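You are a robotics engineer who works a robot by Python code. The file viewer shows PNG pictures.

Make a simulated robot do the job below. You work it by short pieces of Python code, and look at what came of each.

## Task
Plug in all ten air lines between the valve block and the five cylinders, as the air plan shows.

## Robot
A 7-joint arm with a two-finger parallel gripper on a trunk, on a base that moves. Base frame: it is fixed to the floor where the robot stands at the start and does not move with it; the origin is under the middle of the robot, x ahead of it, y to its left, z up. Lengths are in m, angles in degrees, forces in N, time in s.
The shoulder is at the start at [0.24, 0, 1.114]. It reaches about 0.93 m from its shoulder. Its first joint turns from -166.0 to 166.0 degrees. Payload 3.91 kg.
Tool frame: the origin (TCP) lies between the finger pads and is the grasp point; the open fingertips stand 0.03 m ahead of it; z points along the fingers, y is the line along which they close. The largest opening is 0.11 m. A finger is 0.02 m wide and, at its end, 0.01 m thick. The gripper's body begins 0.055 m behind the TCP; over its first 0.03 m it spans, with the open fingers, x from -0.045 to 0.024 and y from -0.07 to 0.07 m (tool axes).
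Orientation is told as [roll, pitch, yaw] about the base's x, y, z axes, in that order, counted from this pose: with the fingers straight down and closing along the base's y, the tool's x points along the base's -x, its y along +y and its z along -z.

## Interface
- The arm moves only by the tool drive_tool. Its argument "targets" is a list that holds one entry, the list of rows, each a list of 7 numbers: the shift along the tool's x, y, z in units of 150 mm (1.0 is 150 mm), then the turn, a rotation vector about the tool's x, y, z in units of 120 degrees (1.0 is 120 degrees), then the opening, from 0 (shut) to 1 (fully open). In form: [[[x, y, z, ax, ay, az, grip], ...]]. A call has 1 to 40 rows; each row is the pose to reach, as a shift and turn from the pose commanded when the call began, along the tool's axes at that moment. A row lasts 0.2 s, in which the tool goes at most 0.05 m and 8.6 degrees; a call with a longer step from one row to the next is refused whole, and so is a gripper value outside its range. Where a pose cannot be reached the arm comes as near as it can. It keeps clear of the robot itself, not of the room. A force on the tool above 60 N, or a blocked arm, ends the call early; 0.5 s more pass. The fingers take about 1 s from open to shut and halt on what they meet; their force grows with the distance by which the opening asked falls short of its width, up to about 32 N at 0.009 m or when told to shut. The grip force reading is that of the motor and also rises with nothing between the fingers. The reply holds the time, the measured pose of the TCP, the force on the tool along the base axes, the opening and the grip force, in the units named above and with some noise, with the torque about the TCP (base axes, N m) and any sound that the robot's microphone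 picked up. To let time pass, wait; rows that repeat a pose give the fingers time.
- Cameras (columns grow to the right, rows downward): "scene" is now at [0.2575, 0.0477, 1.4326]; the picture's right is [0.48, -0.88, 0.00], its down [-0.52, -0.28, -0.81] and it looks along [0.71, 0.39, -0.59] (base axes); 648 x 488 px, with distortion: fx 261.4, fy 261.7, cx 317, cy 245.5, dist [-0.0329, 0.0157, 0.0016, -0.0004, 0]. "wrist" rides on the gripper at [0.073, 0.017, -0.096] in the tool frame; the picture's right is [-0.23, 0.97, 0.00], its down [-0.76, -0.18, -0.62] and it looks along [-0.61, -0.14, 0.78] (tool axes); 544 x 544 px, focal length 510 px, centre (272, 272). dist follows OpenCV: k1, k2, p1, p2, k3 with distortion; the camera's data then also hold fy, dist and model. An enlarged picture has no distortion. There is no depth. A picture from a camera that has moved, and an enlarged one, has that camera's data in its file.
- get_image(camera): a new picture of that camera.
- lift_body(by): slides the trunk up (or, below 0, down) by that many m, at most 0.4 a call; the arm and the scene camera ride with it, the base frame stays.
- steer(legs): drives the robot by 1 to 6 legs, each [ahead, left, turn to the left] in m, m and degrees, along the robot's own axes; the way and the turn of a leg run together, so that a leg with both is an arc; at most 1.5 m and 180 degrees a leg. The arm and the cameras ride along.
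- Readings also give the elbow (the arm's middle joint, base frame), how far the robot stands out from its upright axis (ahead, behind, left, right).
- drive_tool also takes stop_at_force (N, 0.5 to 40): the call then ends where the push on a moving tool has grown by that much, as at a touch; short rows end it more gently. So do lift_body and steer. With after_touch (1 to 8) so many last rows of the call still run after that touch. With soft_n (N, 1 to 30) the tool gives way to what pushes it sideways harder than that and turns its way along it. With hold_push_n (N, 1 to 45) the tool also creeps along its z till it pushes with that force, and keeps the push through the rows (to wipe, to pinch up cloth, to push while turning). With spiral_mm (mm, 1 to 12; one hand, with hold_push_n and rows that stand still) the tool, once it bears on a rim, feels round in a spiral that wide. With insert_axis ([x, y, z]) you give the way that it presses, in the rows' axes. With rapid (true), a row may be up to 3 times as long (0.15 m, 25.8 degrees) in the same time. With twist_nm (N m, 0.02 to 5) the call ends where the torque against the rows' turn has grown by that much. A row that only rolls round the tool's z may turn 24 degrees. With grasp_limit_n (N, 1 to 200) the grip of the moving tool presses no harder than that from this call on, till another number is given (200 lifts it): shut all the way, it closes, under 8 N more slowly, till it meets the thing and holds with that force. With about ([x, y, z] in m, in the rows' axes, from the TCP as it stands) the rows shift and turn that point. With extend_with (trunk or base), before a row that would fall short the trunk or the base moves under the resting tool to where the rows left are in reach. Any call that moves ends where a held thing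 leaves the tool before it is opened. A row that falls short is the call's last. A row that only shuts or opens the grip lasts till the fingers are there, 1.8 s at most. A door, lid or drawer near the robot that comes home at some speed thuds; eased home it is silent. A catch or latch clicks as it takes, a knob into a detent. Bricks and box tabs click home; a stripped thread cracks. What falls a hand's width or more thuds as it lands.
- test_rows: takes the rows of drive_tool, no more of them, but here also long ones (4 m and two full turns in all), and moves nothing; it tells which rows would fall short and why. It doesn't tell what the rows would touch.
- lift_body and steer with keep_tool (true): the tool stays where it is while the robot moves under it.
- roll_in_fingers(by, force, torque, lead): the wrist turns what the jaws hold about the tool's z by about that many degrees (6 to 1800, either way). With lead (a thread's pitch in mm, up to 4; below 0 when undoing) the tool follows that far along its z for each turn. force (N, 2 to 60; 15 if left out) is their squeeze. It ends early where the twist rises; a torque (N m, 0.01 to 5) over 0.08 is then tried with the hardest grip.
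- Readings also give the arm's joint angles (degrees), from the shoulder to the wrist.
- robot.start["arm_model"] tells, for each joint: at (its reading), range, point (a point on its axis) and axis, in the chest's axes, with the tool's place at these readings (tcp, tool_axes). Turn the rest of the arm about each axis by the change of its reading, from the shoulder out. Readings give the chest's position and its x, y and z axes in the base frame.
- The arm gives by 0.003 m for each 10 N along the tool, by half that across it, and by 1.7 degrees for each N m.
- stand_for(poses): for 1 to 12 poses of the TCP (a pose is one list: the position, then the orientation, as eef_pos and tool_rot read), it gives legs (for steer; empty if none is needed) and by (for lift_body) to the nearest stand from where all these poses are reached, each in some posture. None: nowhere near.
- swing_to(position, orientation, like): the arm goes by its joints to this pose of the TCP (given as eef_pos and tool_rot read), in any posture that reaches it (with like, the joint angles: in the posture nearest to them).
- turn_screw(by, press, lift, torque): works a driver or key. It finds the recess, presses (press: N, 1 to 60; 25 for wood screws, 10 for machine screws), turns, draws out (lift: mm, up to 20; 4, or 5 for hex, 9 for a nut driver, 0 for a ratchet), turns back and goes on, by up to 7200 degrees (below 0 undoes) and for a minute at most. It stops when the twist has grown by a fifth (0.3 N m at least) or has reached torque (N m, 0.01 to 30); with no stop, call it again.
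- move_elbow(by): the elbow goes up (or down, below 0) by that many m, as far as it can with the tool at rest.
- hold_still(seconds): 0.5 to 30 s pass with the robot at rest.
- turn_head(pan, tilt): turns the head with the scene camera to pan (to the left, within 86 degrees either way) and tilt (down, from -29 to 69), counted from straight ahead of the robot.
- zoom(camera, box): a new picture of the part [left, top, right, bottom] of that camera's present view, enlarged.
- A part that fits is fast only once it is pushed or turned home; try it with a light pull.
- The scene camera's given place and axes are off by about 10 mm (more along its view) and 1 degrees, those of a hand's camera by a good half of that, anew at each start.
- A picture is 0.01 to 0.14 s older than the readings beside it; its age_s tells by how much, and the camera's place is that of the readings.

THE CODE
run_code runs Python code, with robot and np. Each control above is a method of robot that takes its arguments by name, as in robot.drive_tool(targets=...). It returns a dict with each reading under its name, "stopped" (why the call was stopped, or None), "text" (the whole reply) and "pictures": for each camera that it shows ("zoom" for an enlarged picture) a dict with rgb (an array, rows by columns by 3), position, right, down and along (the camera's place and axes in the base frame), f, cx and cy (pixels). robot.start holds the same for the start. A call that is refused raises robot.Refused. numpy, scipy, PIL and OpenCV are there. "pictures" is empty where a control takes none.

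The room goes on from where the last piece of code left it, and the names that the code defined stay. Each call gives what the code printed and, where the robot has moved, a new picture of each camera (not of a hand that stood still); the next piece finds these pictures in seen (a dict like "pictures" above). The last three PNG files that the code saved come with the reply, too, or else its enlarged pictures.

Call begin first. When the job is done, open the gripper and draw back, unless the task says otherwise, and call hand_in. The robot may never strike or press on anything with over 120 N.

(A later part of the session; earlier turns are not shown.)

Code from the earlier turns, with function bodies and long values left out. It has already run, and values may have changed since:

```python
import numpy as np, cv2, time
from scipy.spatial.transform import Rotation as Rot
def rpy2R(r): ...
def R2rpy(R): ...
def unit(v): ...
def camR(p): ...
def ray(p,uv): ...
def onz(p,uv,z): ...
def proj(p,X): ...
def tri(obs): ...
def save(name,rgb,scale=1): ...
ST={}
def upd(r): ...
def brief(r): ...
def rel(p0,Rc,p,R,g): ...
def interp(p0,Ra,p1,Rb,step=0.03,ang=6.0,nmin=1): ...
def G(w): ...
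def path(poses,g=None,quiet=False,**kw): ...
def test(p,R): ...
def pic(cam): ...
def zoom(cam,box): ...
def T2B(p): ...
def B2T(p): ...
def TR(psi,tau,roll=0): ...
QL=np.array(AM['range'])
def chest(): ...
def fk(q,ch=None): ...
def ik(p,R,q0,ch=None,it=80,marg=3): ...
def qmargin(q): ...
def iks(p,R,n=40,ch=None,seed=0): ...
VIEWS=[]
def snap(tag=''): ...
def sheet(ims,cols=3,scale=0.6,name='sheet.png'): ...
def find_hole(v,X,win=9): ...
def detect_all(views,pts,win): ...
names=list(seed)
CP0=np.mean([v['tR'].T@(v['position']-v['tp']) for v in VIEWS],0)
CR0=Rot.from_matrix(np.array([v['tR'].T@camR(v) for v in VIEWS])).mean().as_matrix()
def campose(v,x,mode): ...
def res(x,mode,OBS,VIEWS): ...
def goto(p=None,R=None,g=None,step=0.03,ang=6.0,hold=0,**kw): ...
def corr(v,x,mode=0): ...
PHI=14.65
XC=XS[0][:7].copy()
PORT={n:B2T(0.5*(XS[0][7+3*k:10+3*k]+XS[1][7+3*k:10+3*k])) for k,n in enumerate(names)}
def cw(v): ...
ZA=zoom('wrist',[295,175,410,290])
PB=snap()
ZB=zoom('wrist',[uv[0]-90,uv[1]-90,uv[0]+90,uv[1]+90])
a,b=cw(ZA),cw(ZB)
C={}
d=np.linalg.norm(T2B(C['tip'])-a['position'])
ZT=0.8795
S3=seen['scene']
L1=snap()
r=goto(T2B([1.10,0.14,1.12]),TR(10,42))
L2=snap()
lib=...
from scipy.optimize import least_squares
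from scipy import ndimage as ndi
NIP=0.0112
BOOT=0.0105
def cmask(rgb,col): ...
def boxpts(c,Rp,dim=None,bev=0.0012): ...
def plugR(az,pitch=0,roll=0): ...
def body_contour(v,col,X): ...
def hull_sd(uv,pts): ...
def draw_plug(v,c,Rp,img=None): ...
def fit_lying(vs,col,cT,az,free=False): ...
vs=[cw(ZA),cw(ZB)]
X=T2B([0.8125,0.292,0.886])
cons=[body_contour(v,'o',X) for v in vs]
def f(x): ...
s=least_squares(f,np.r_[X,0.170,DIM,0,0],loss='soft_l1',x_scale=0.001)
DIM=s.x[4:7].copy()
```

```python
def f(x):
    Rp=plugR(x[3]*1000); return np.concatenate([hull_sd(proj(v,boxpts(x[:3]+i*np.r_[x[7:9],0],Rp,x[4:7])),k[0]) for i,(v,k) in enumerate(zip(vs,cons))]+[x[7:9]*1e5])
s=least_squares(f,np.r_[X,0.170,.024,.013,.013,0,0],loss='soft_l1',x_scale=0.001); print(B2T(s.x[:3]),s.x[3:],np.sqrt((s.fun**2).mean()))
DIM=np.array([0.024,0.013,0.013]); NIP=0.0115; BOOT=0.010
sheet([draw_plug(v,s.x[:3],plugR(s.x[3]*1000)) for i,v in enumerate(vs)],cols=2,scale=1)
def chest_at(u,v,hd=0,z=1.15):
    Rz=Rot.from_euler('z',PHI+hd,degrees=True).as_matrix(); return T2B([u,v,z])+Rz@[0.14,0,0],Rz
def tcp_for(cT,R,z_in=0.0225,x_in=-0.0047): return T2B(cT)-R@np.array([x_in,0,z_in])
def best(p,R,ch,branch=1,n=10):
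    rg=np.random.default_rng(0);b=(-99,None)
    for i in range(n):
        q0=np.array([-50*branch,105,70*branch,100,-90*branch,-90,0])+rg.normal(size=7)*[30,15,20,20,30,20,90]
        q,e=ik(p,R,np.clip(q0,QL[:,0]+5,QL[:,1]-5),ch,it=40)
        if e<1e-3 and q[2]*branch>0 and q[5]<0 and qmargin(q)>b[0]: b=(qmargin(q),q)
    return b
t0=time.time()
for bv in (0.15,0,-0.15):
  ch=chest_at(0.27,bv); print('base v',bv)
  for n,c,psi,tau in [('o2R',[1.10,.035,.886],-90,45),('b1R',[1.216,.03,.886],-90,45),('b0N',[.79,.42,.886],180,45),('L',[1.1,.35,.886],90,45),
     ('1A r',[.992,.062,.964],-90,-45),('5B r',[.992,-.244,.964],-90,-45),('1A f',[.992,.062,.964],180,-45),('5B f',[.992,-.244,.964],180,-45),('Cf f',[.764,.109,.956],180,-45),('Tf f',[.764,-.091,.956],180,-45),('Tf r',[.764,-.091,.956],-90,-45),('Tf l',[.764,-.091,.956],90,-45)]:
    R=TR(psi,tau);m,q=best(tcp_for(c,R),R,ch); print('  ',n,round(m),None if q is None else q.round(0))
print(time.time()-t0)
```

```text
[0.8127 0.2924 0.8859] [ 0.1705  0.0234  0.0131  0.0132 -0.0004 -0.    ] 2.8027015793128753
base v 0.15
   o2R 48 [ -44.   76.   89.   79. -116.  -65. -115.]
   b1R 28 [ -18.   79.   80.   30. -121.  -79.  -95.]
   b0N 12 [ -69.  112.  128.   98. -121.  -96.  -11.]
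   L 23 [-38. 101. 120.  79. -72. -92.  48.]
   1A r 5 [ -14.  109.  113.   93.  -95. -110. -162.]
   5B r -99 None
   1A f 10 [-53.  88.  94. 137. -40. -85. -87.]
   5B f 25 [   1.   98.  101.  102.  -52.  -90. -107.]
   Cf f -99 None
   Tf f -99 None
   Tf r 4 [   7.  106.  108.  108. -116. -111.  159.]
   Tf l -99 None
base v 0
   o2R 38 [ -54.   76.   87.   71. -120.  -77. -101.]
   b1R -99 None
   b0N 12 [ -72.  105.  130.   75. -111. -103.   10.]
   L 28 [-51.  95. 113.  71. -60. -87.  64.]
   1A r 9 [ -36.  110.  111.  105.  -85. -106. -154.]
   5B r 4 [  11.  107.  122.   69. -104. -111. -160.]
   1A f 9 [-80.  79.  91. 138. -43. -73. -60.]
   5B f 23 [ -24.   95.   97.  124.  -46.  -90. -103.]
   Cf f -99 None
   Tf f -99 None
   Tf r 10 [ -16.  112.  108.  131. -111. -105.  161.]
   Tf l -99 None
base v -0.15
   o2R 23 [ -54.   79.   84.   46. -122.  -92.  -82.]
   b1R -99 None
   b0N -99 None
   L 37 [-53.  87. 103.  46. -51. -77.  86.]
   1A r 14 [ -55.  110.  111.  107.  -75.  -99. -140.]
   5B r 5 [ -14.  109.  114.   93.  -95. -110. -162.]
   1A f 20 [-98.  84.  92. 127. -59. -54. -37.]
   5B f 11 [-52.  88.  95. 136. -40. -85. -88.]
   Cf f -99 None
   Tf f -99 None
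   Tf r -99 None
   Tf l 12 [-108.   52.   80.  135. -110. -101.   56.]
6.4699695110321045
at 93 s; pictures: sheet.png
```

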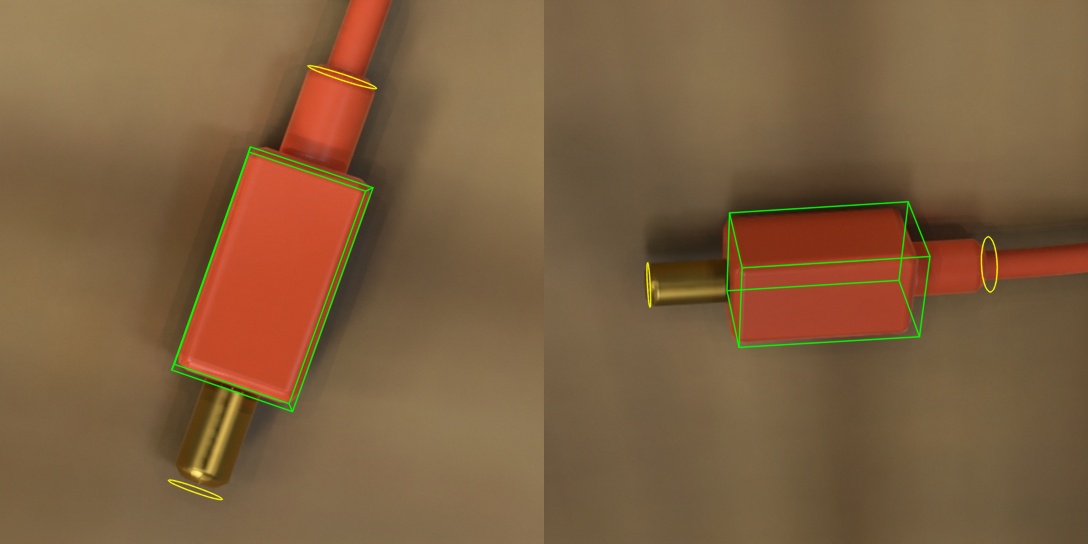

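```python
DIM=np.array([0.023,0.0126,0.0126]); NIP=0.0115; BOOT=0.0105; ZT=0.8795
def basepose():
    c,Cc=chest(); hd=np.degrees(np.arctan2(Cc[1,0],Cc[0,0])); b=B2T(c-Cc[:,0]*0.14); return b[0],b[1],hd-PHI
def base_to(u,v,hd=0,**kw):
    bu,bv,bh=basepose(); assert u<=0.285
    d=Rot.from_euler('z',-bh,degrees=True).apply([u-bu,v-bv,0])
    legs=[[float(d[0]),float(d[1]),0.]]
    if abs(hd-bh)>1: legs.append([0.,0.,float(hd-bh)])
    r=upd(robot.steer(legs=legs,**kw)); print('base',np.round(basepose(),3),r['stopped']); return r
def port_check(v,win=9):
    out=[]
    for n,P in PORT.items():
        h=find_hole(v,T2B(P),win)
        if h is not None: out.append((n,B2T(onz(v,h,P[2]))-P))
    return out
r=goto(T2B([0.88,-0.08,1.10]),TR(0,40),quiet=True)
v=cw(snap()); o=port_check(v); print(len(o),np.median([d for n,d in o],0))
print(basepose())
r=base_to(0.26,0.05); print(r['text'])
v=cw(snap()); o=port_check(v); print(len(o),np.median([d for n,d in o],0))
```

```text
10 [0.0006 0.001  0.    ]
(np.float64(0.17677604743635678), np.float64(-0.004788781554732376), np.float64(-1.5531752521881739))
base [ 0.259  0.052 -0.119] None
time: 97.4
eef_pos: [0.9366, 0.2374, 1.1036]
tool_rot: [-0.1, 39.8, -163.8]
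force: [-0.6, -0.8, -0.1]
torque: [-0.01, -0.02, 0.02]
opening: 0.1102
gripper_force: 0.1
joint angles: [-55.4, 93.8, 71.3, 131.5, -66.3, -92.4, 105.0]
elbow: [0.6254, 0.501, 1.1813]
trunk travel left (down, up): [-0.661, 0.022]
robot x, y, heading: [0.2396, 0.1163, 14.4]
stands out: [0.736, 0.34, 0.344, 0.34]
chest position: [0.373, 0.1505, 1.1457]
chest axes: [[0.968, 0.2509, -0.0003], [-0.2509, 0.968, -0.0003], [0.0002, 0.0004, 1.0]]
head pan, tilt: [0.1, 45.1]
5 [0.0008 0.0005 0.    ]
at 98 s; pictures: scene, wrist
```

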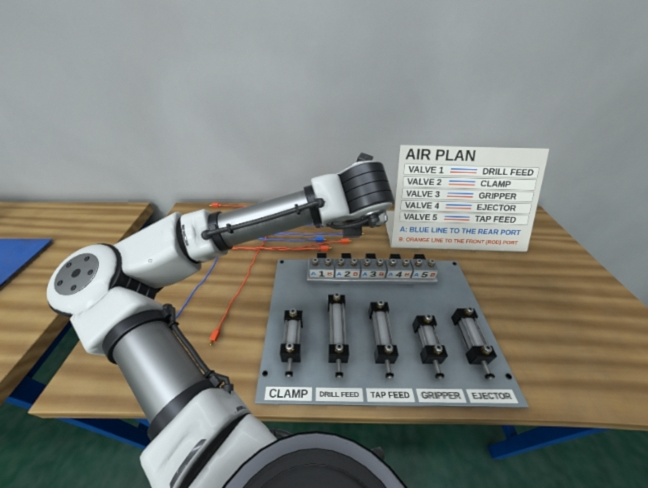

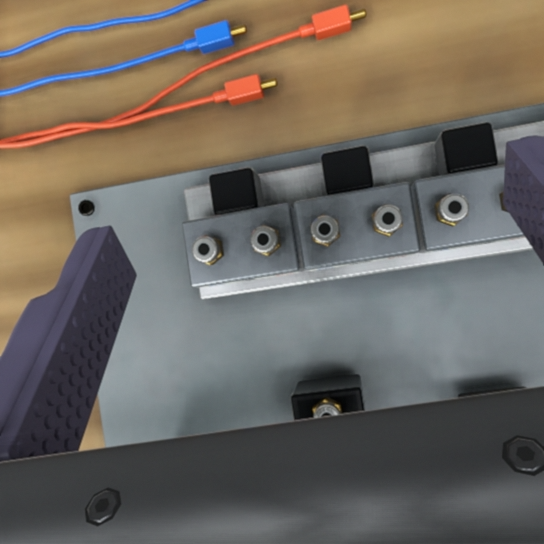

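```python
lib = r'''
def psitau(R=None):
    R=ST['R'] if R is None else R
    y=R[:,1]; psi=np.degrees(np.arctan2(y[0],-y[1]))-PHI
    tau=np.degrees(np.arctan2(R[2,0],-R[2,2]))
    ref=ST.get('psi',0); psi=ref+((psi-ref+180)%360-180)
    return psi,tau
GP=np.array([-0.0032,0,0.0254])   # plug centre in the tool frame (nominal)
def gp(): return B2T(ST['p']+ST['R']@GP)
def mv(c,psi=None,tau=None,g=None,roll=0,step=0.025,ang=6.0,hold=0,quiet=True,pt=None,**kw):
    "move the grasp point (table frame), with psi (unwrapped) and tau interpolated"
    pt=GP if pt is None else pt
    p0,t0=psitau(); psi=p0 if psi is None else psi; tau=t0 if tau is None else tau
    c0=B2T(ST['p']+ST['R']@pt); c=c0 if c is None else np.array(c,float)
    r0=np.degrees((Rot.from_matrix(TR(p0,t0).T@ST['R']).as_rotvec())[0])
    n=int(max(1,np.ceil(np.linalg.norm(c-c0)/step),np.ceil(np.linalg.norm([psi-p0,tau-t0,roll-r0])/ang)))
    ps=[]
    for i in range(1,n+1):
        s=i/n; R=TR(p0+(psi-p0)*s,t0+(tau-t0)*s,r0+(roll-r0)*s); ps.append((T2B(c0+(c-c0)*s)-R@pt,R))
    r=path(ps+[ps[-1]]*hold,g,quiet=quiet,**kw); ST['psi']=psi
    e=np.linalg.norm(ST['p']-ps[-1][0]); a=np.degrees(Rot.from_matrix(ST['R'].T@ps[-1][1]).magnitude()); ST['err']=(e,a)
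    if (e>0.007 or a>2) and not r['stopped']: print('!! short by %.4f m %.1f deg'%(e,a),r['joint angles'])
    return r
def where():
    r=ST['r']; print('gp',gp(),'psi,tau',np.round(psitau(),1),'q',r['joint angles'],'elbow',B2T(r['elbow']).round(2),'F',B2T(r['force']).round(1),'op',r['opening'],r['gripper_force'])
def zoom_at(cam,X,half,ref):
    "ref: a current full picture (corrected) of that camera; half in m"
    uv=proj(ref,X); d=(X-ref['position'])@camR(ref)[:,2]; h=half*ref['f']/d
    H,W=ref['rgb'].shape[:2]; hx=h*W/H
    x=np.clip(uv[0],hx,W-hx); y=np.clip(uv[1],h,H-h)
    return zoom(cam,[x-hx,y-h,x+hx,y+h])
'''
open('lib5.py','w').write(lib); exec(lib)
ST['psi']=0
mv([0.98,0.08,1.08],60,10); where()
mv([1.0,0.08,1.08],200,5); where()
mv([1.09,0.04,1.04],270,45,g=G(0.05)); where()
mv([1.1016,0.035,0.96],270,45,g=G(0.05)); where()
v=cw(snap()); z=cw(zoom_at('wrist',T2B([1.1016,0.0347,0.886]),0.035,v))
c,Rp,az,e=fit_lying([z],'o',[1.1016,0.0347,0.8858],270); print(B2T(c),az,e)
save('a.png',draw_plug(z,c,Rp))
```

```text
gp [0.9794 0.08   1.0796] psi,tau [59.9 10. ] q [-55.1, 104.2, 76.4, 105.8, -98.2, -102.7, 68.0] elbow [0.72 0.32 1.24] F [-0.4  0.   0.4] op 0.1102 0.1
gp [1.0004 0.0808 1.079 ] psi,tau [200.1   5. ] q [-53.8, 110.7, 84.8, 93.8, -115.4, -95.7, -62.3] elbow [0.73 0.3  1.27] F [ 0.4 -0.5  0.7] op 0.1102 0.0
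gp [1.0913 0.0388 1.0415] psi,tau [269.9  45. ] q [-52.0, 94.3, 87.1, 75.4, -135.1, -76.3, -109.7] elbow [0.75 0.31 1.18] F [1.1 1.  0.1] op 0.0503 0.0
gp [1.1018 0.0348 0.9566] psi,tau [269.8  45. ] q [-50.1, 86.8, 90.1, 73.0, -129.9, -73.5, -106.0] elbow [0.76 0.3  1.13] F [0.9 0.1 0.2] op 0.0503 0.1
[1.1022 0.0344 0.8858] 271.61450484675316 0.45832071904600263
at 112 s; pictures: scene, wrist, a.png
```

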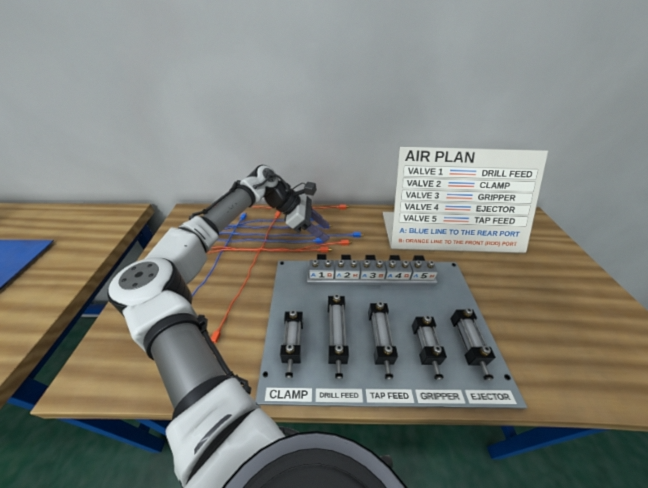

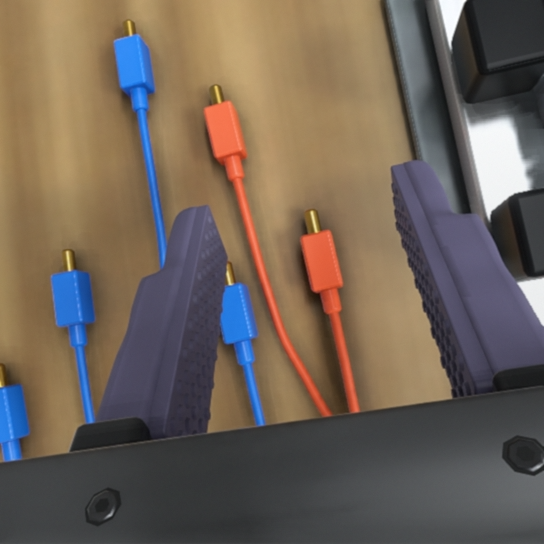

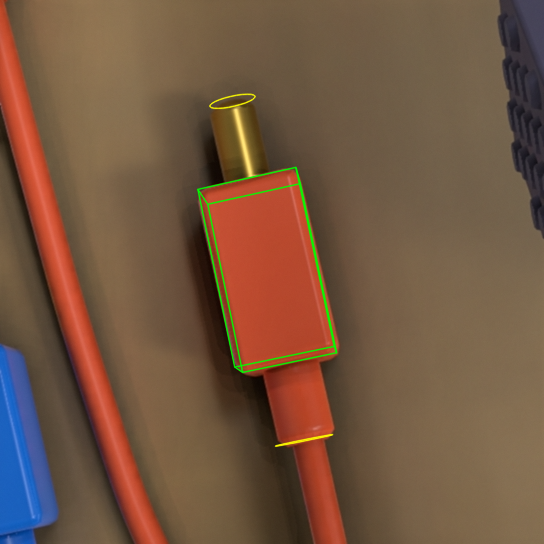

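```python
im=v['rgb'].copy()
for sx in(-1,1):
    for sy in(-1,1):
        for zz in (0.03,0.0):
            uv=proj(v,ST['p']+ST['R']@[sx*0.01,sy*0.02515,zz]); cv2.circle(im,(int(uv[0]),int(uv[1])),2,(0,255,0) if zz else (255,255,0),-1)
save('a.png',im[130:400,130:480],3)
cT=B2T(c)
mv([cT[0],cT[1],0.912],az,45,g=G(0.023),hold=2); where()
mv([cT[0],cT[1],0.900],az,45,hold=1,step=0.006); where()
v2=cw(snap()); save('b.png',v2['rgb'][130:400,130:480],3)
```

```text
gp [1.1021 0.035  0.9154] psi,tau [271.7  44.9] q [-50.7, 85.9, 94.2, 73.8, -130.5, -68.6, -104.5] elbow [0.75 0.31 1.12] F [0.  0.8 0.7] op 0.0229 0.0
gp [1.1018 0.0329 0.8997] psi,tau [271.6  45.1] q [-50.2, 84.4, 94.7, 72.9, -129.8, -68.4, -103.8] elbow [0.75 0.3  1.1 ] F [-0.2 -0.1  0.4] op 0.0229 0.0
at 114 s; pictures: scene, wrist, a.png, b.png
```

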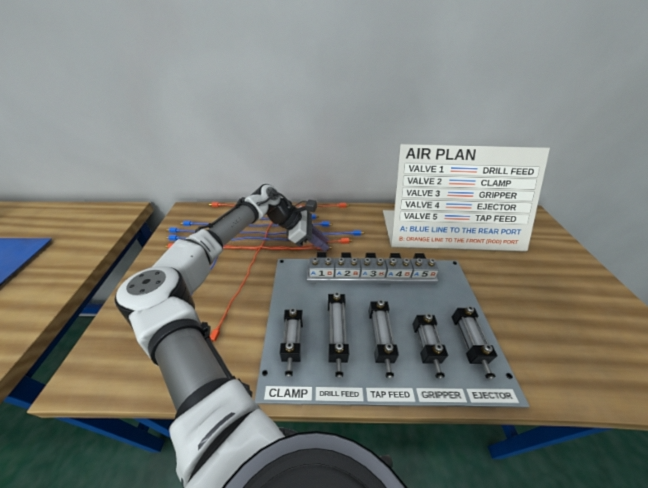

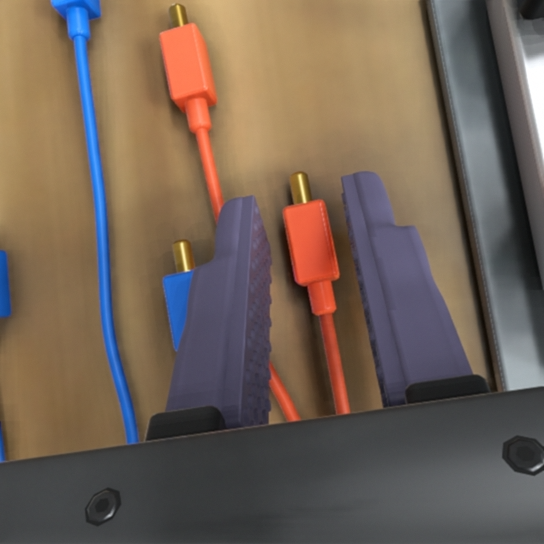

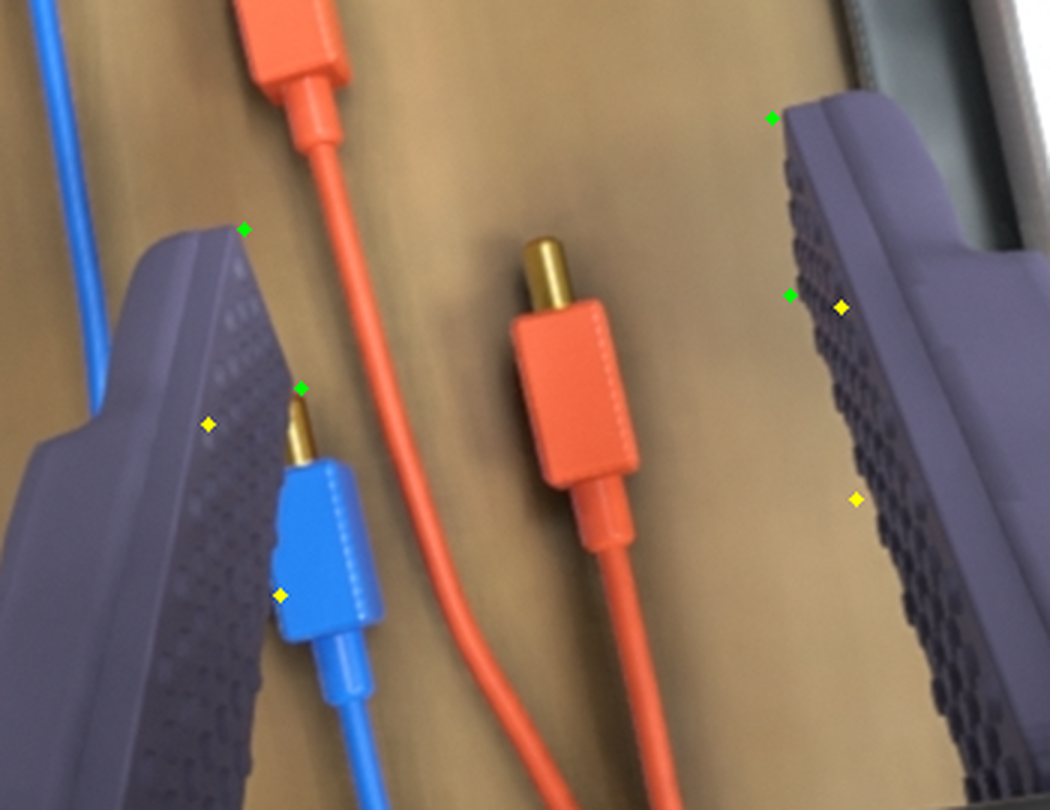

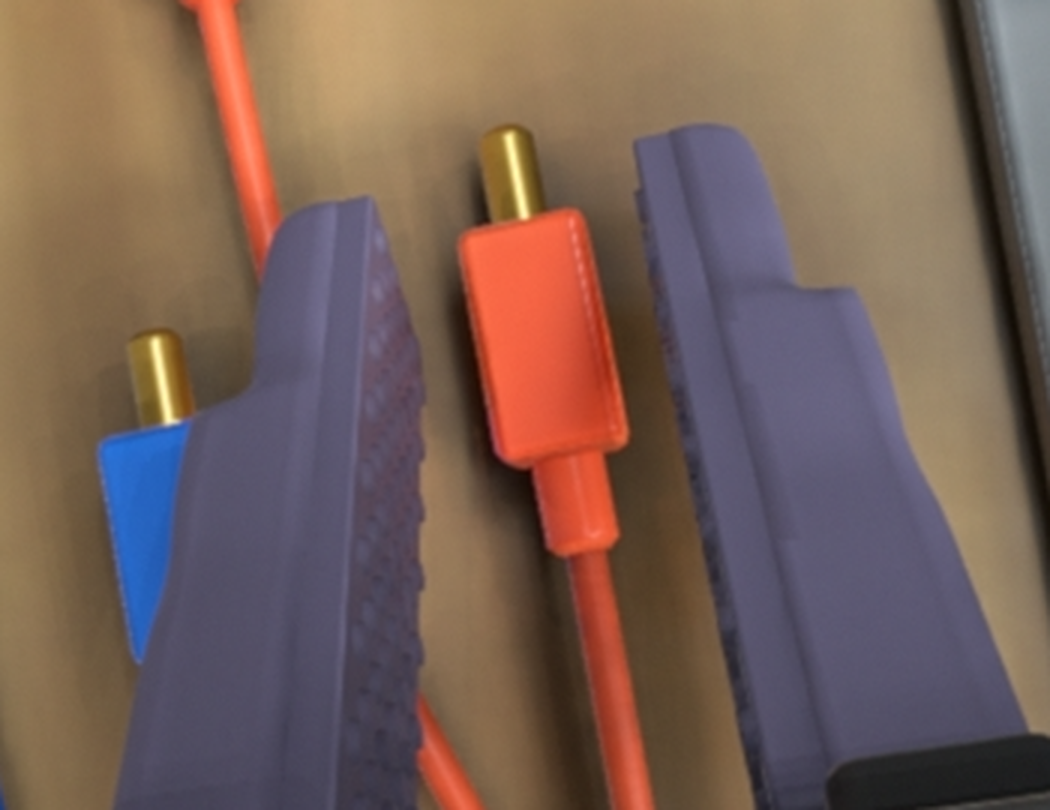

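```python
c,Rp,az2,e=fit_lying([v2],'o',cT,az); print(B2T(c),az2,e)
cT=B2T(c)
mv([cT[0],cT[1],0.894],az,45,hold=1,step=0.006); where()
r=mv([cT[0],cT[1],0.882],az,45,step=0.0015,stop_at_force=3,quiet=False); where()
```

```text
[1.1025 0.0357 0.8858] 269.69497614862297 0.9765438178755232
gp [1.1035 0.0356 0.8929] psi,tau [271.6  45. ] q [-50.4, 83.7, 94.8, 72.6, -129.2, -68.1, -103.0] elbow [0.75 0.3  1.1 ] F [-0.3 -0.3  0.4] op 0.0229 0.0
t 116.6 p [1.0511, 0.329, 0.9081] rot [-0.3, 45.0, 106.0] F [-0.5, 0.0, 0.9] T [0.01, 0.02, -0.03] op 0.0229 gf 0.4 stop: stopped in row 6: the force on the tool changed by as much as was asked; the commanded pose now lies on the row's line, as far along as the tool got
    joints allow a turn about the tool's z of: [280.0, -80.0] | stopped in row 6: the force on the tool changed by as much as was asked; the commanded pose now lies on the row's line, as far along as the tool got
gp [1.1006 0.0368 0.8879] psi,tau [271.6  45. ] q [-50.5, 83.3, 94.9, 72.5, -128.9, -68.1, -102.7] elbow [0.75 0.3  1.1 ] F [-0.5  0.1  0.9] op 0.0229 0.4
at 117 s; pictures: scene, wrist
```

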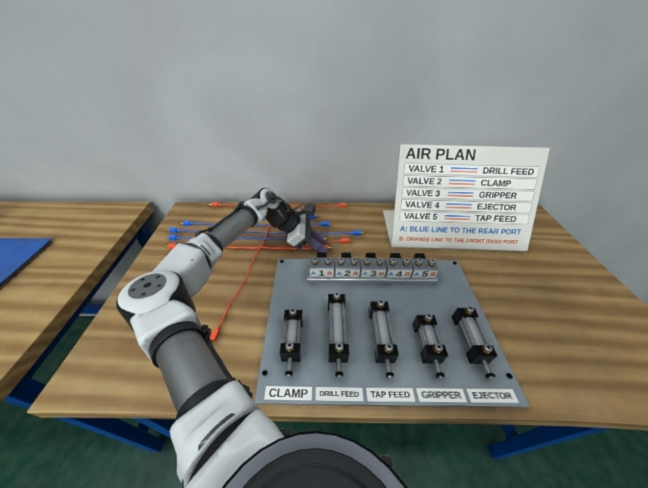

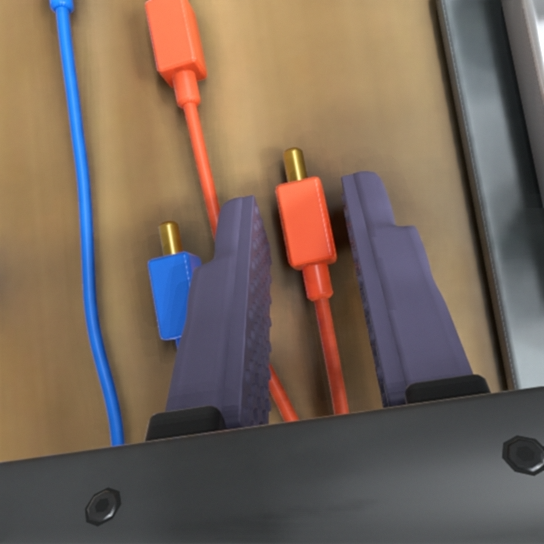

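```python
print(r['pictures'].keys())
def pose_from_cam(w):
    R=camR(w)@CR0.T; return np.array(w['position'])-R@CP0,R
def upd(r):
    if 'eef_pos' in r:
        ST['r']=r; ST['p']=np.array(r['eef_pos'],float); ST['R']=rpy2R(r['tool_rot'])
        w=r.get('pictures',{}).get('wrist')
        if w is not None: ST['p'],ST['R']=pose_from_cam(w)
    return r
def sync():
    w=pic('wrist'); ST['p'],ST['R']=pose_from_cam(w); return cw(w)
def nudge(dT,g=None,n=1,hold=0,quiet=True,**kw):
    p=ST['p'];R=ST['R'];d=T2B(dT)
    return path([(p+d*(i+1)/n,R) for i in range(n)]+[(p+d,R)]*hold,g,quiet=quiet,**kw)
v=sync(); where()
nudge([0.0005,0,0.0007]); v=sync(); where()
r=nudge([0,0,0],g=0.0,hold=2,quiet=False); v=sync(); where()
ZG0=cw(zoom('wrist',[230,130,380,280]))
r=nudge([0,0,0.03],n=3,quiet=False); v=sync(); where()
ZG1=cw(zoom('wrist',[230,130,380,280]))
```

```text
dict_keys([])
gp [1.1008 0.0389 0.8878] psi,tau [271.5  45. ] q [-50.5, 83.3, 94.9, 72.5, -128.9, -68.1, -102.7] elbow [0.75 0.3  1.1 ] F [-0.5  0.1  0.9] op 0.0229 0.4
gp [1.1014 0.0386 0.8884] psi,tau [271.6  44.9] q [-50.4, 83.3, 94.8, 72.4, -128.9, -68.1, -102.7] elbow [0.75 0.3  1.1 ] F [ 1.  -0.3 -0.1] op 0.0229 0.1
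t 118.5 p [1.0517, 0.3292, 0.91] rot [0.3, 45.0, 106.4] F [0.2, 0.2, 0.2] T [0.02, -0.02, -0.01] op 0.0121 gf 32.0 stop: None
    mean force: [0.06, -0.02, 0.07] | joints allow a turn about the tool's z of: [280.0, -80.0]
gp [1.1025 0.0387 0.8884] psi,tau [271.6  44.9] q [-50.2, 83.3, 94.8, 72.0, -129.1, -68.6, -102.9] elbow [0.76 0.3  1.1 ] F [0.2 0.1 0.2] op 0.0121 32.0
t 119.5 p [1.0517, 0.3296, 0.94] rot [0.4, 44.9, 106.6] F [0.3, -0.3, -0.2] T [0.0, -0.04, 0.04] op 0.0121 gf 32.1 stop: None
    joints allow a turn about the tool's z of: [280.0, -80.0]
gp [1.1012 0.0383 0.9194] psi,tau [271.6  45. ] q [-50.7, 85.3, 92.8, 73.4, -129.6, -70.1, -105.2] elbow [0.75 0.31 1.11] F [ 0.2 -0.4 -0.2] op 0.0121 32.1
at 120 s; pictures: scene, wrist, 151_zoom.png, 154_zoom.png
```

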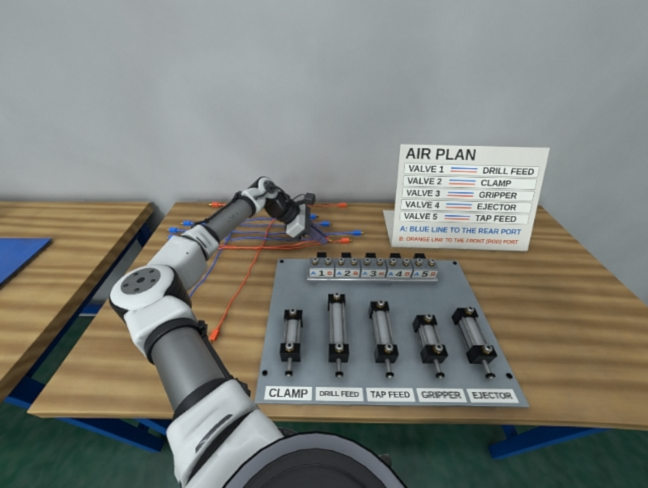

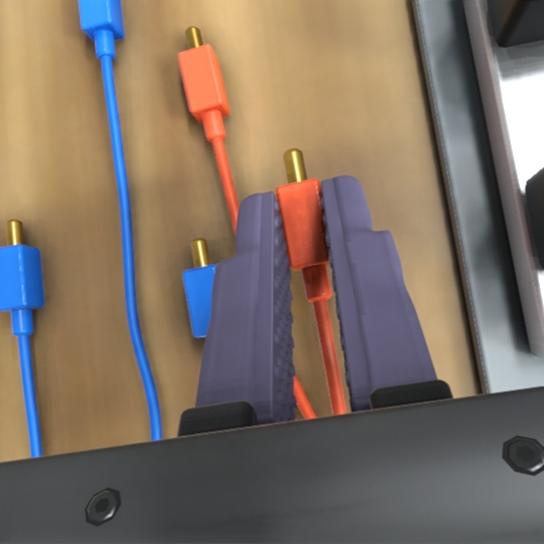

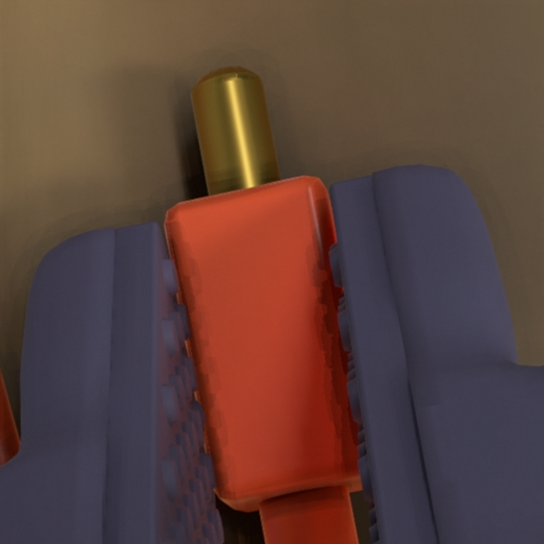

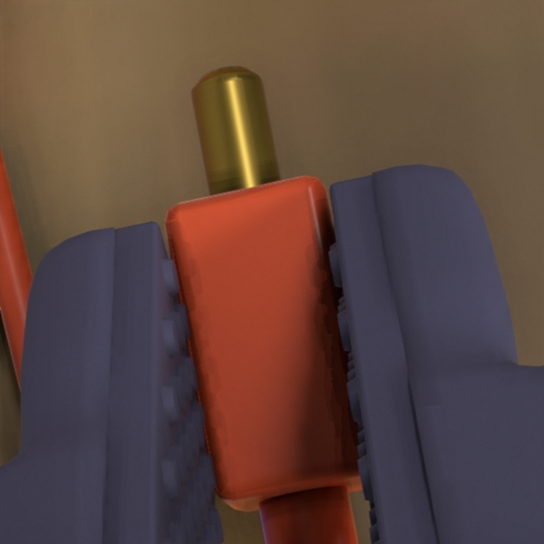

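```python
mv([1.08,0.04,1.0],270,45); where()
mv([1.0,0.03,1.03],270,0); where()
mv([0.992,0.028,1.03],270,-45); where()
sc=pic('scene')
```

```text
gp [1.0799 0.0392 1.0004] psi,tau [270.   45.1] q [-54.2, 90.4, 87.1, 79.2, -131.5, -74.6, -110.4] elbow [0.74 0.32 1.15] F [-0.8 -0.1 -1.5] op 0.0121 32.0
gp [1.0007 0.0302 1.0291] psi,tau [270.2  -0.4] q [-49.4, 109.7, 89.1, 100.7, -108.9, -87.1, -141.2] elbow [0.75 0.29 1.26] F [ 0.2  0.4 -0.7] op 0.012 31.4
gp [0.9925 0.0262 1.0292] psi,tau [270.1 -44.7] q [-24.4, 117.5, 109.0, 96.6, -97.2, -110.5, -152.6] elbow [0.81 0.16 1.3 ] F [ 0.4 -0.5  0. ] op 0.012 31.4
at 125 s; pictures: scene, wrist
```

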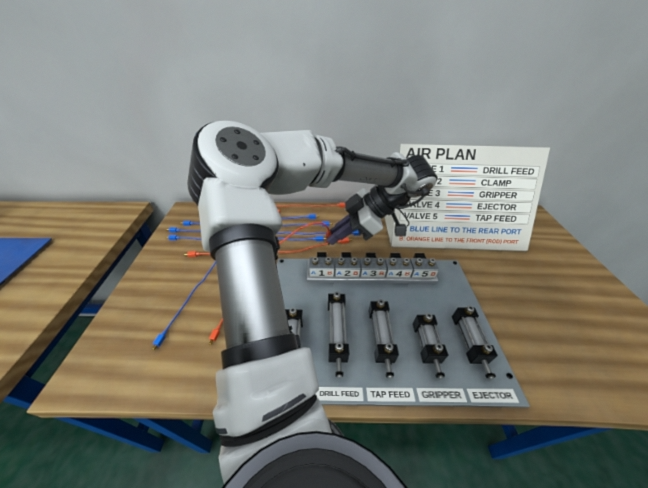

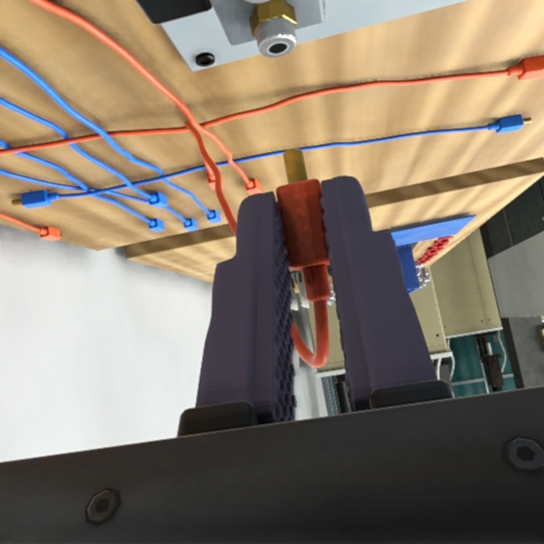

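```python
upd(robot.turn_head(pan=-5,tilt=42))
sc=pic('scene'); X=T2B(gp())
z1=zoom_at('scene',X+T2B([0,0.02,0.03]),0.16,sc)
z2=zoom_at('scene',X+[0,0,-0.03],0.07,sc)
```

```text
at 126 s; pictures: scene, wrist, 163_zoom.png, 164_zoom.png
```

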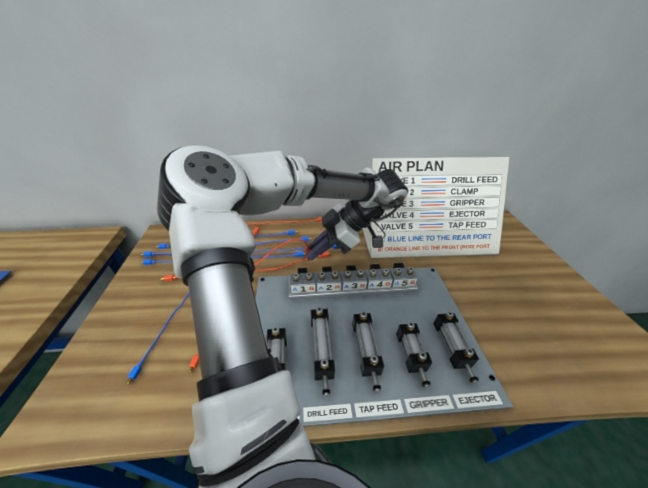

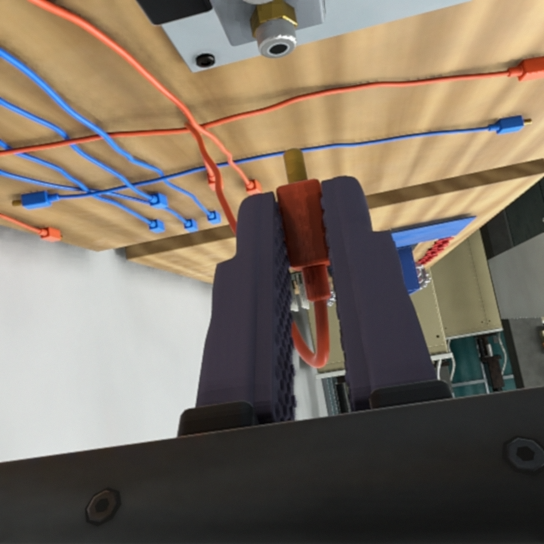

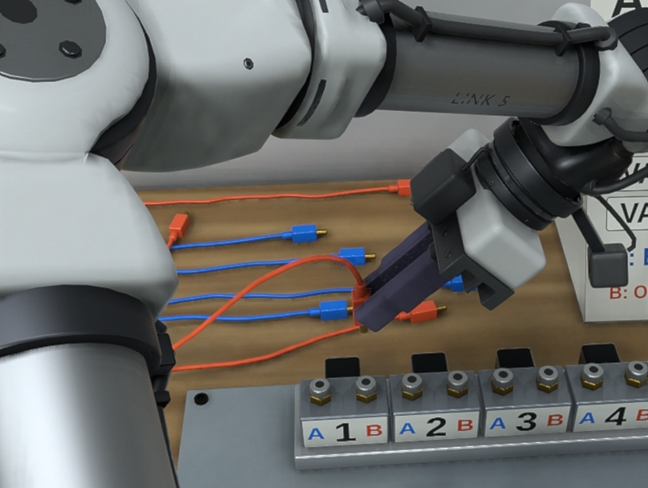

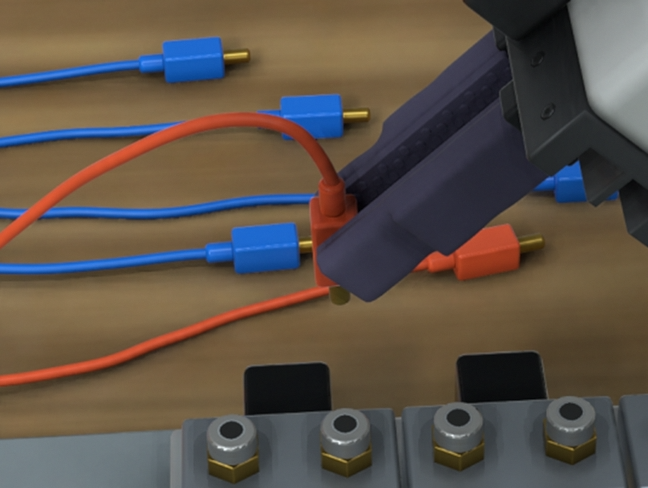

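```python
for n in names:
    if n[0].isdigit(): PORT[n]=np.array([0.9922,0.0619-0.03397*((int(n[0])-1)*2+(n[1]=='B')),0.9518])
    else: PORT[n][2]=0.944
AX=np.array([1,0,1.])/np.sqrt(2); NN=np.array([1,0,-1.])/np.sqrt(2)
# tip in the tool frame from the picture taken with the plug still on the table
pz,Rz_=pose_from_cam({**ZG0,'position':ZG0['position']-camR(ZG0)@Rot.from_rotvec(XC[3:6]).as_matrix().T@XC[:3]}) if 0 else (None,None)
CRc=CR0@Rot.from_rotvec(XC[3:6]).as_matrix(); CPc=CP0+CR0@XC[:3]
def intool(v):
    w=dict(v); w.update(position=CPc,right=CRc[:,0],down=CRc[:,1],along=CRc[:,2]); return w
def onplane(v,uv,p0,n):
    o,d=ray(v,uv); return o+d*((p0-o)@n)/(d@n)
tip=onplane(intool(ZG1),(226,74),GP-0.0022*NN,NN); boot=onplane(intool(ZG1),(305,500),GP-0.0022*NN,NN)
print('tip',tip,'rel GP a,y,n',(tip-GP)@AX,tip[1],(tip-GP)@NN,'boot',(boot-GP)@AX,boot[1])
TIP=tip.copy()
sync(); P=PORT['1B']
mv(P+[0,0,0.03],270,-45,pt=TIP); sync(); mv(P+[0,0,0.008],270,-45,pt=TIP,step=0.008,hold=1); v=sync(); where(); print(B2T(ST['p']+ST['R']@TIP))
sc=pic('scene')
zw=cw(zoom_at('wrist',T2B(P+[0,0,0.006]),0.018,v)); zs=zoom_at('scene',T2B(P+[0,0,0.015]),0.04,sc)
print(proj(zw,T2B(P)),proj(zw,ST['p']+ST['R']@TIP),proj(zs,T2B(P)),proj(zs,ST['p']+ST['R']@TIP))
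```

```text
tip [ 0.0142 -0.0013  0.0459] rel GP a,y,n 0.02676559357275799 -0.001300716209405018 -0.0022000000000000183 boot -0.009093192215463291 -0.0009641750842560668
gp [0.9912 0.0249 0.9867] psi,tau [270.1 -45. ] q [-23.1, 113.6, 112.1, 97.4, -94.2, -108.2, -156.1] elbow [0.82 0.15 1.27] F [ 1.3  0.3 -0.5] op 0.012 31.9
[0.9925 0.0271 0.96  ]
[258.8616 187.996 ] [273.1293 302.3044] [326.3011 304.9217] [329.7367 270.1139]
at 128 s; pictures: scene, wrist, 172_zoom.png, 173_zoom.png
```

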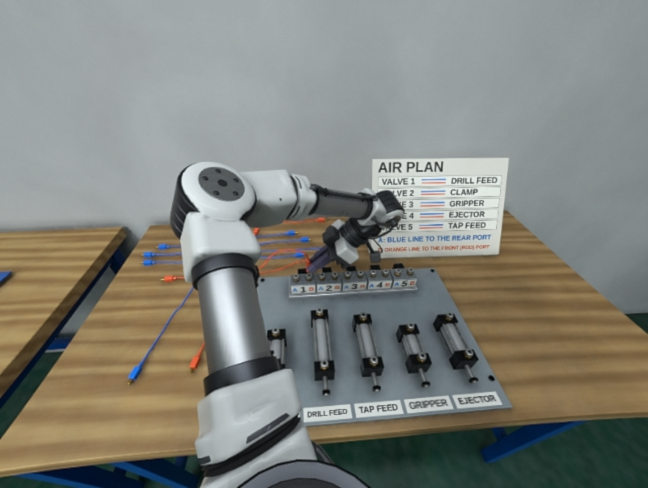

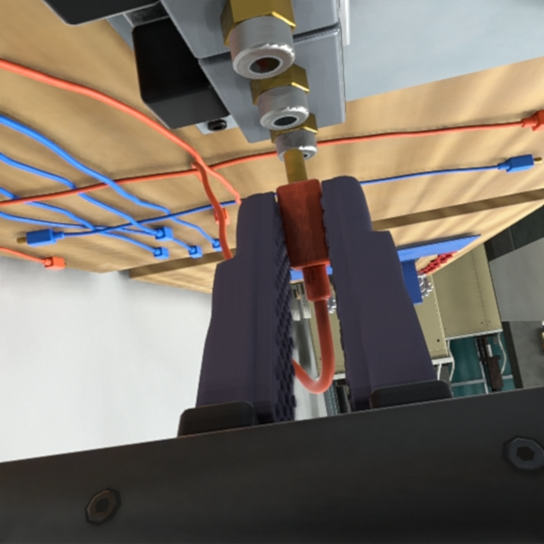

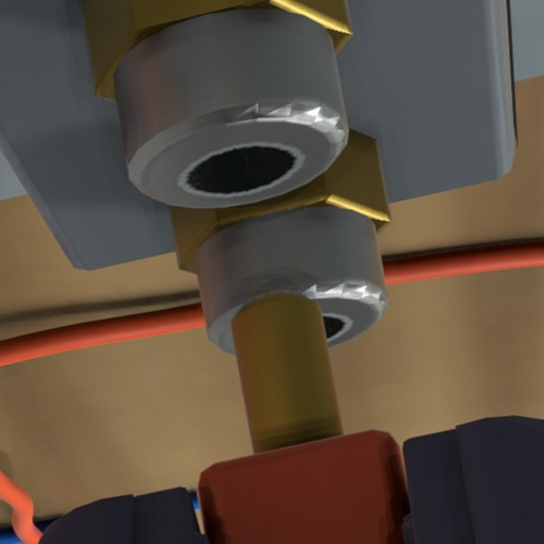

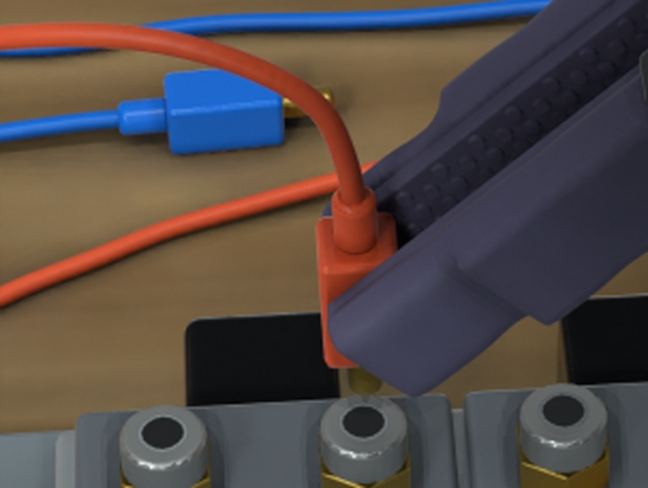

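```python
def tipT(): return B2T(ST['p']+ST['R']@TIP)
nudge([0.001,0.0003,0],hold=1); v=sync(); print(tipT())
r=nudge([0,0,-0.022],n=15,stop_at_force=5,quiet=False); v=sync(); print(tipT()-P); where()
zw=cw(zoom_at('wrist',T2B(P+[0,0,0.006]),0.018,v))
```

```text
[0.993  0.0274 0.9601]
t 132.6 p [0.9579, 0.2558, 0.9888] rot [-0.2, -45.2, 104.9] F [-0.2, -0.8, -1.3] T [-0.02, 0.02, -0.01] op 0.012 gf 32.3 stop: stopped in row 13: the force on the tool changed by as much as was asked; the commanded pose now lies on the row's line, as far along as the tool got
    joints allow a turn about the tool's z of: [320.0, -10.0] | stopped in row 13: the force on the tool changed by as much as was asked; the commanded pose now lies on the row's line, as far along as the tool got
[-0.0001 -0.0004 -0.0065]
gp [0.9907 0.0252 0.9721] psi,tau [270.1 -45.1] q [-22.7, 111.9, 112.9, 97.3, -92.9, -107.8, -156.9] elbow [0.82 0.15 1.27] F [-0.4 -0.7 -1.3] op 0.012 32.3
at 133 s; pictures: scene, wrist, 179_zoom.png
```

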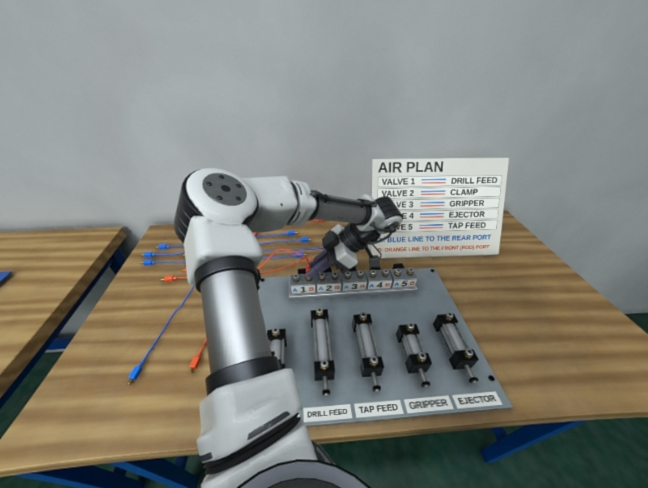

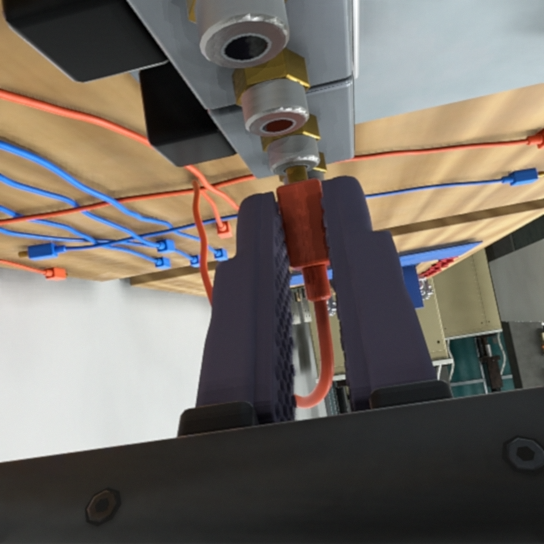

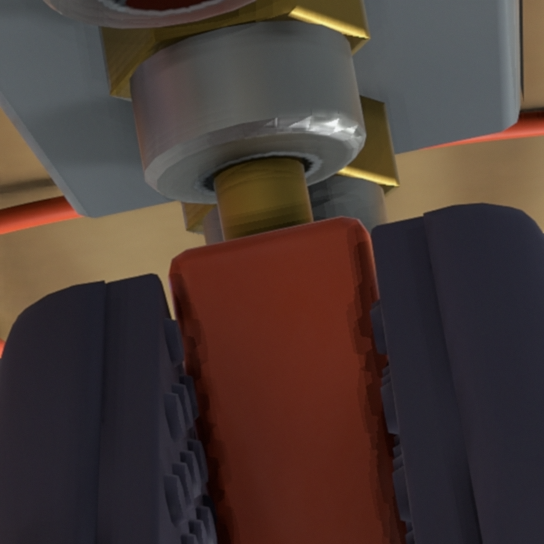

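```python
r=nudge([0,0,-0.012],n=12,stop_at_force=22,quiet=False); v=sync(); print(tipT()-P); where()
zw=cw(zoom_at('wrist',T2B(P+[0,0,0.006]),0.018,v))
```

```text
t 135.2 p [0.9587, 0.2558, 0.9817] rot [-0.4, -45.6, 105.2] F [0.9, 0.7, 15.1] T [0.38, 0.09, -0.03] op 0.012 gf 32.0 stop: None
    joints allow a turn about the tool's z of: [330.0, -10.0] | heard: snap
[ 0.001   0.0009 -0.0113]
gp [0.9917 0.0263 0.9672] psi,tau [270.1 -45.6] q [-22.4, 111.0, 113.3, 97.0, -92.1, -107.9, -157.4] elbow [0.83 0.15 1.26] F [ 1.   0.4 15.1] op 0.012 32.0
at 135 s; pictures: scene, wrist, 183_zoom.png
```

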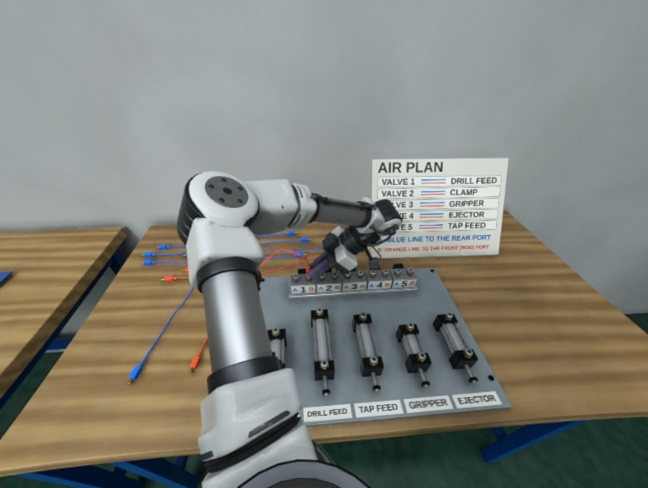

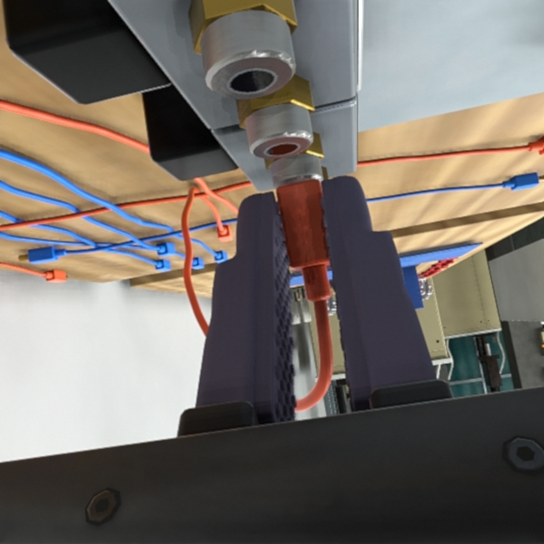

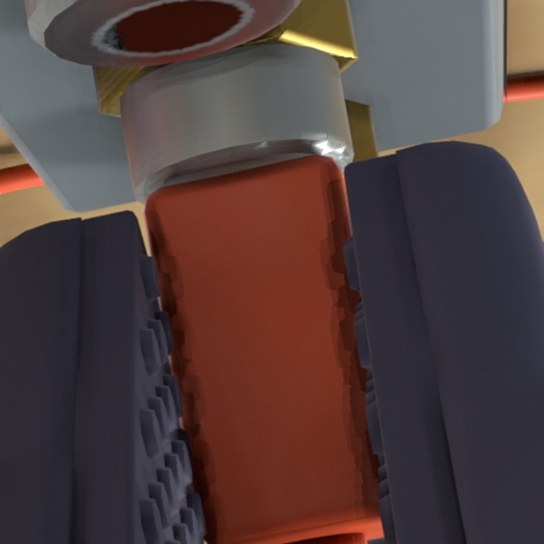

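```python
r=nudge([0,0,0.005],n=3,hold=2,quiet=False); v=sync(); print(tipT()-P)
r=nudge([0,0,0.002],n=2,hold=3,quiet=False); v=sync(); print(tipT()-P)
zw=cw(zoom_at('wrist',T2B(P+[0,0,0.006]),0.018,v))
```

```text
t 136.3 p [0.9587, 0.2562, 0.982] rot [0.0, -45.0, 105.0] F [0.4, -1.0, 2.5] T [0.15, 0.03, -0.07] op 0.012 gf 32.1 stop: None
    mean force: [0.2, 0.41, 2.7] | joints allow a turn about the tool's z of: [320.0, -10.0]
[ 0.001   0.0005 -0.0125]
t 137.4 p [0.9587, 0.2562, 0.982] rot [0.0, -45.0, 105.0] F [0.1, 3.0, 1.1] T [0.15, 0.01, 0.01] op 0.012 gf 32.0 stop: None
    mean force: [-0.01, 1.97, 0.06] | joints allow a turn about the tool's z of: [320.0, -10.0]
[ 0.001   0.0004 -0.0124]
at 137 s; pictures: scene, wrist, 189_zoom.png
```

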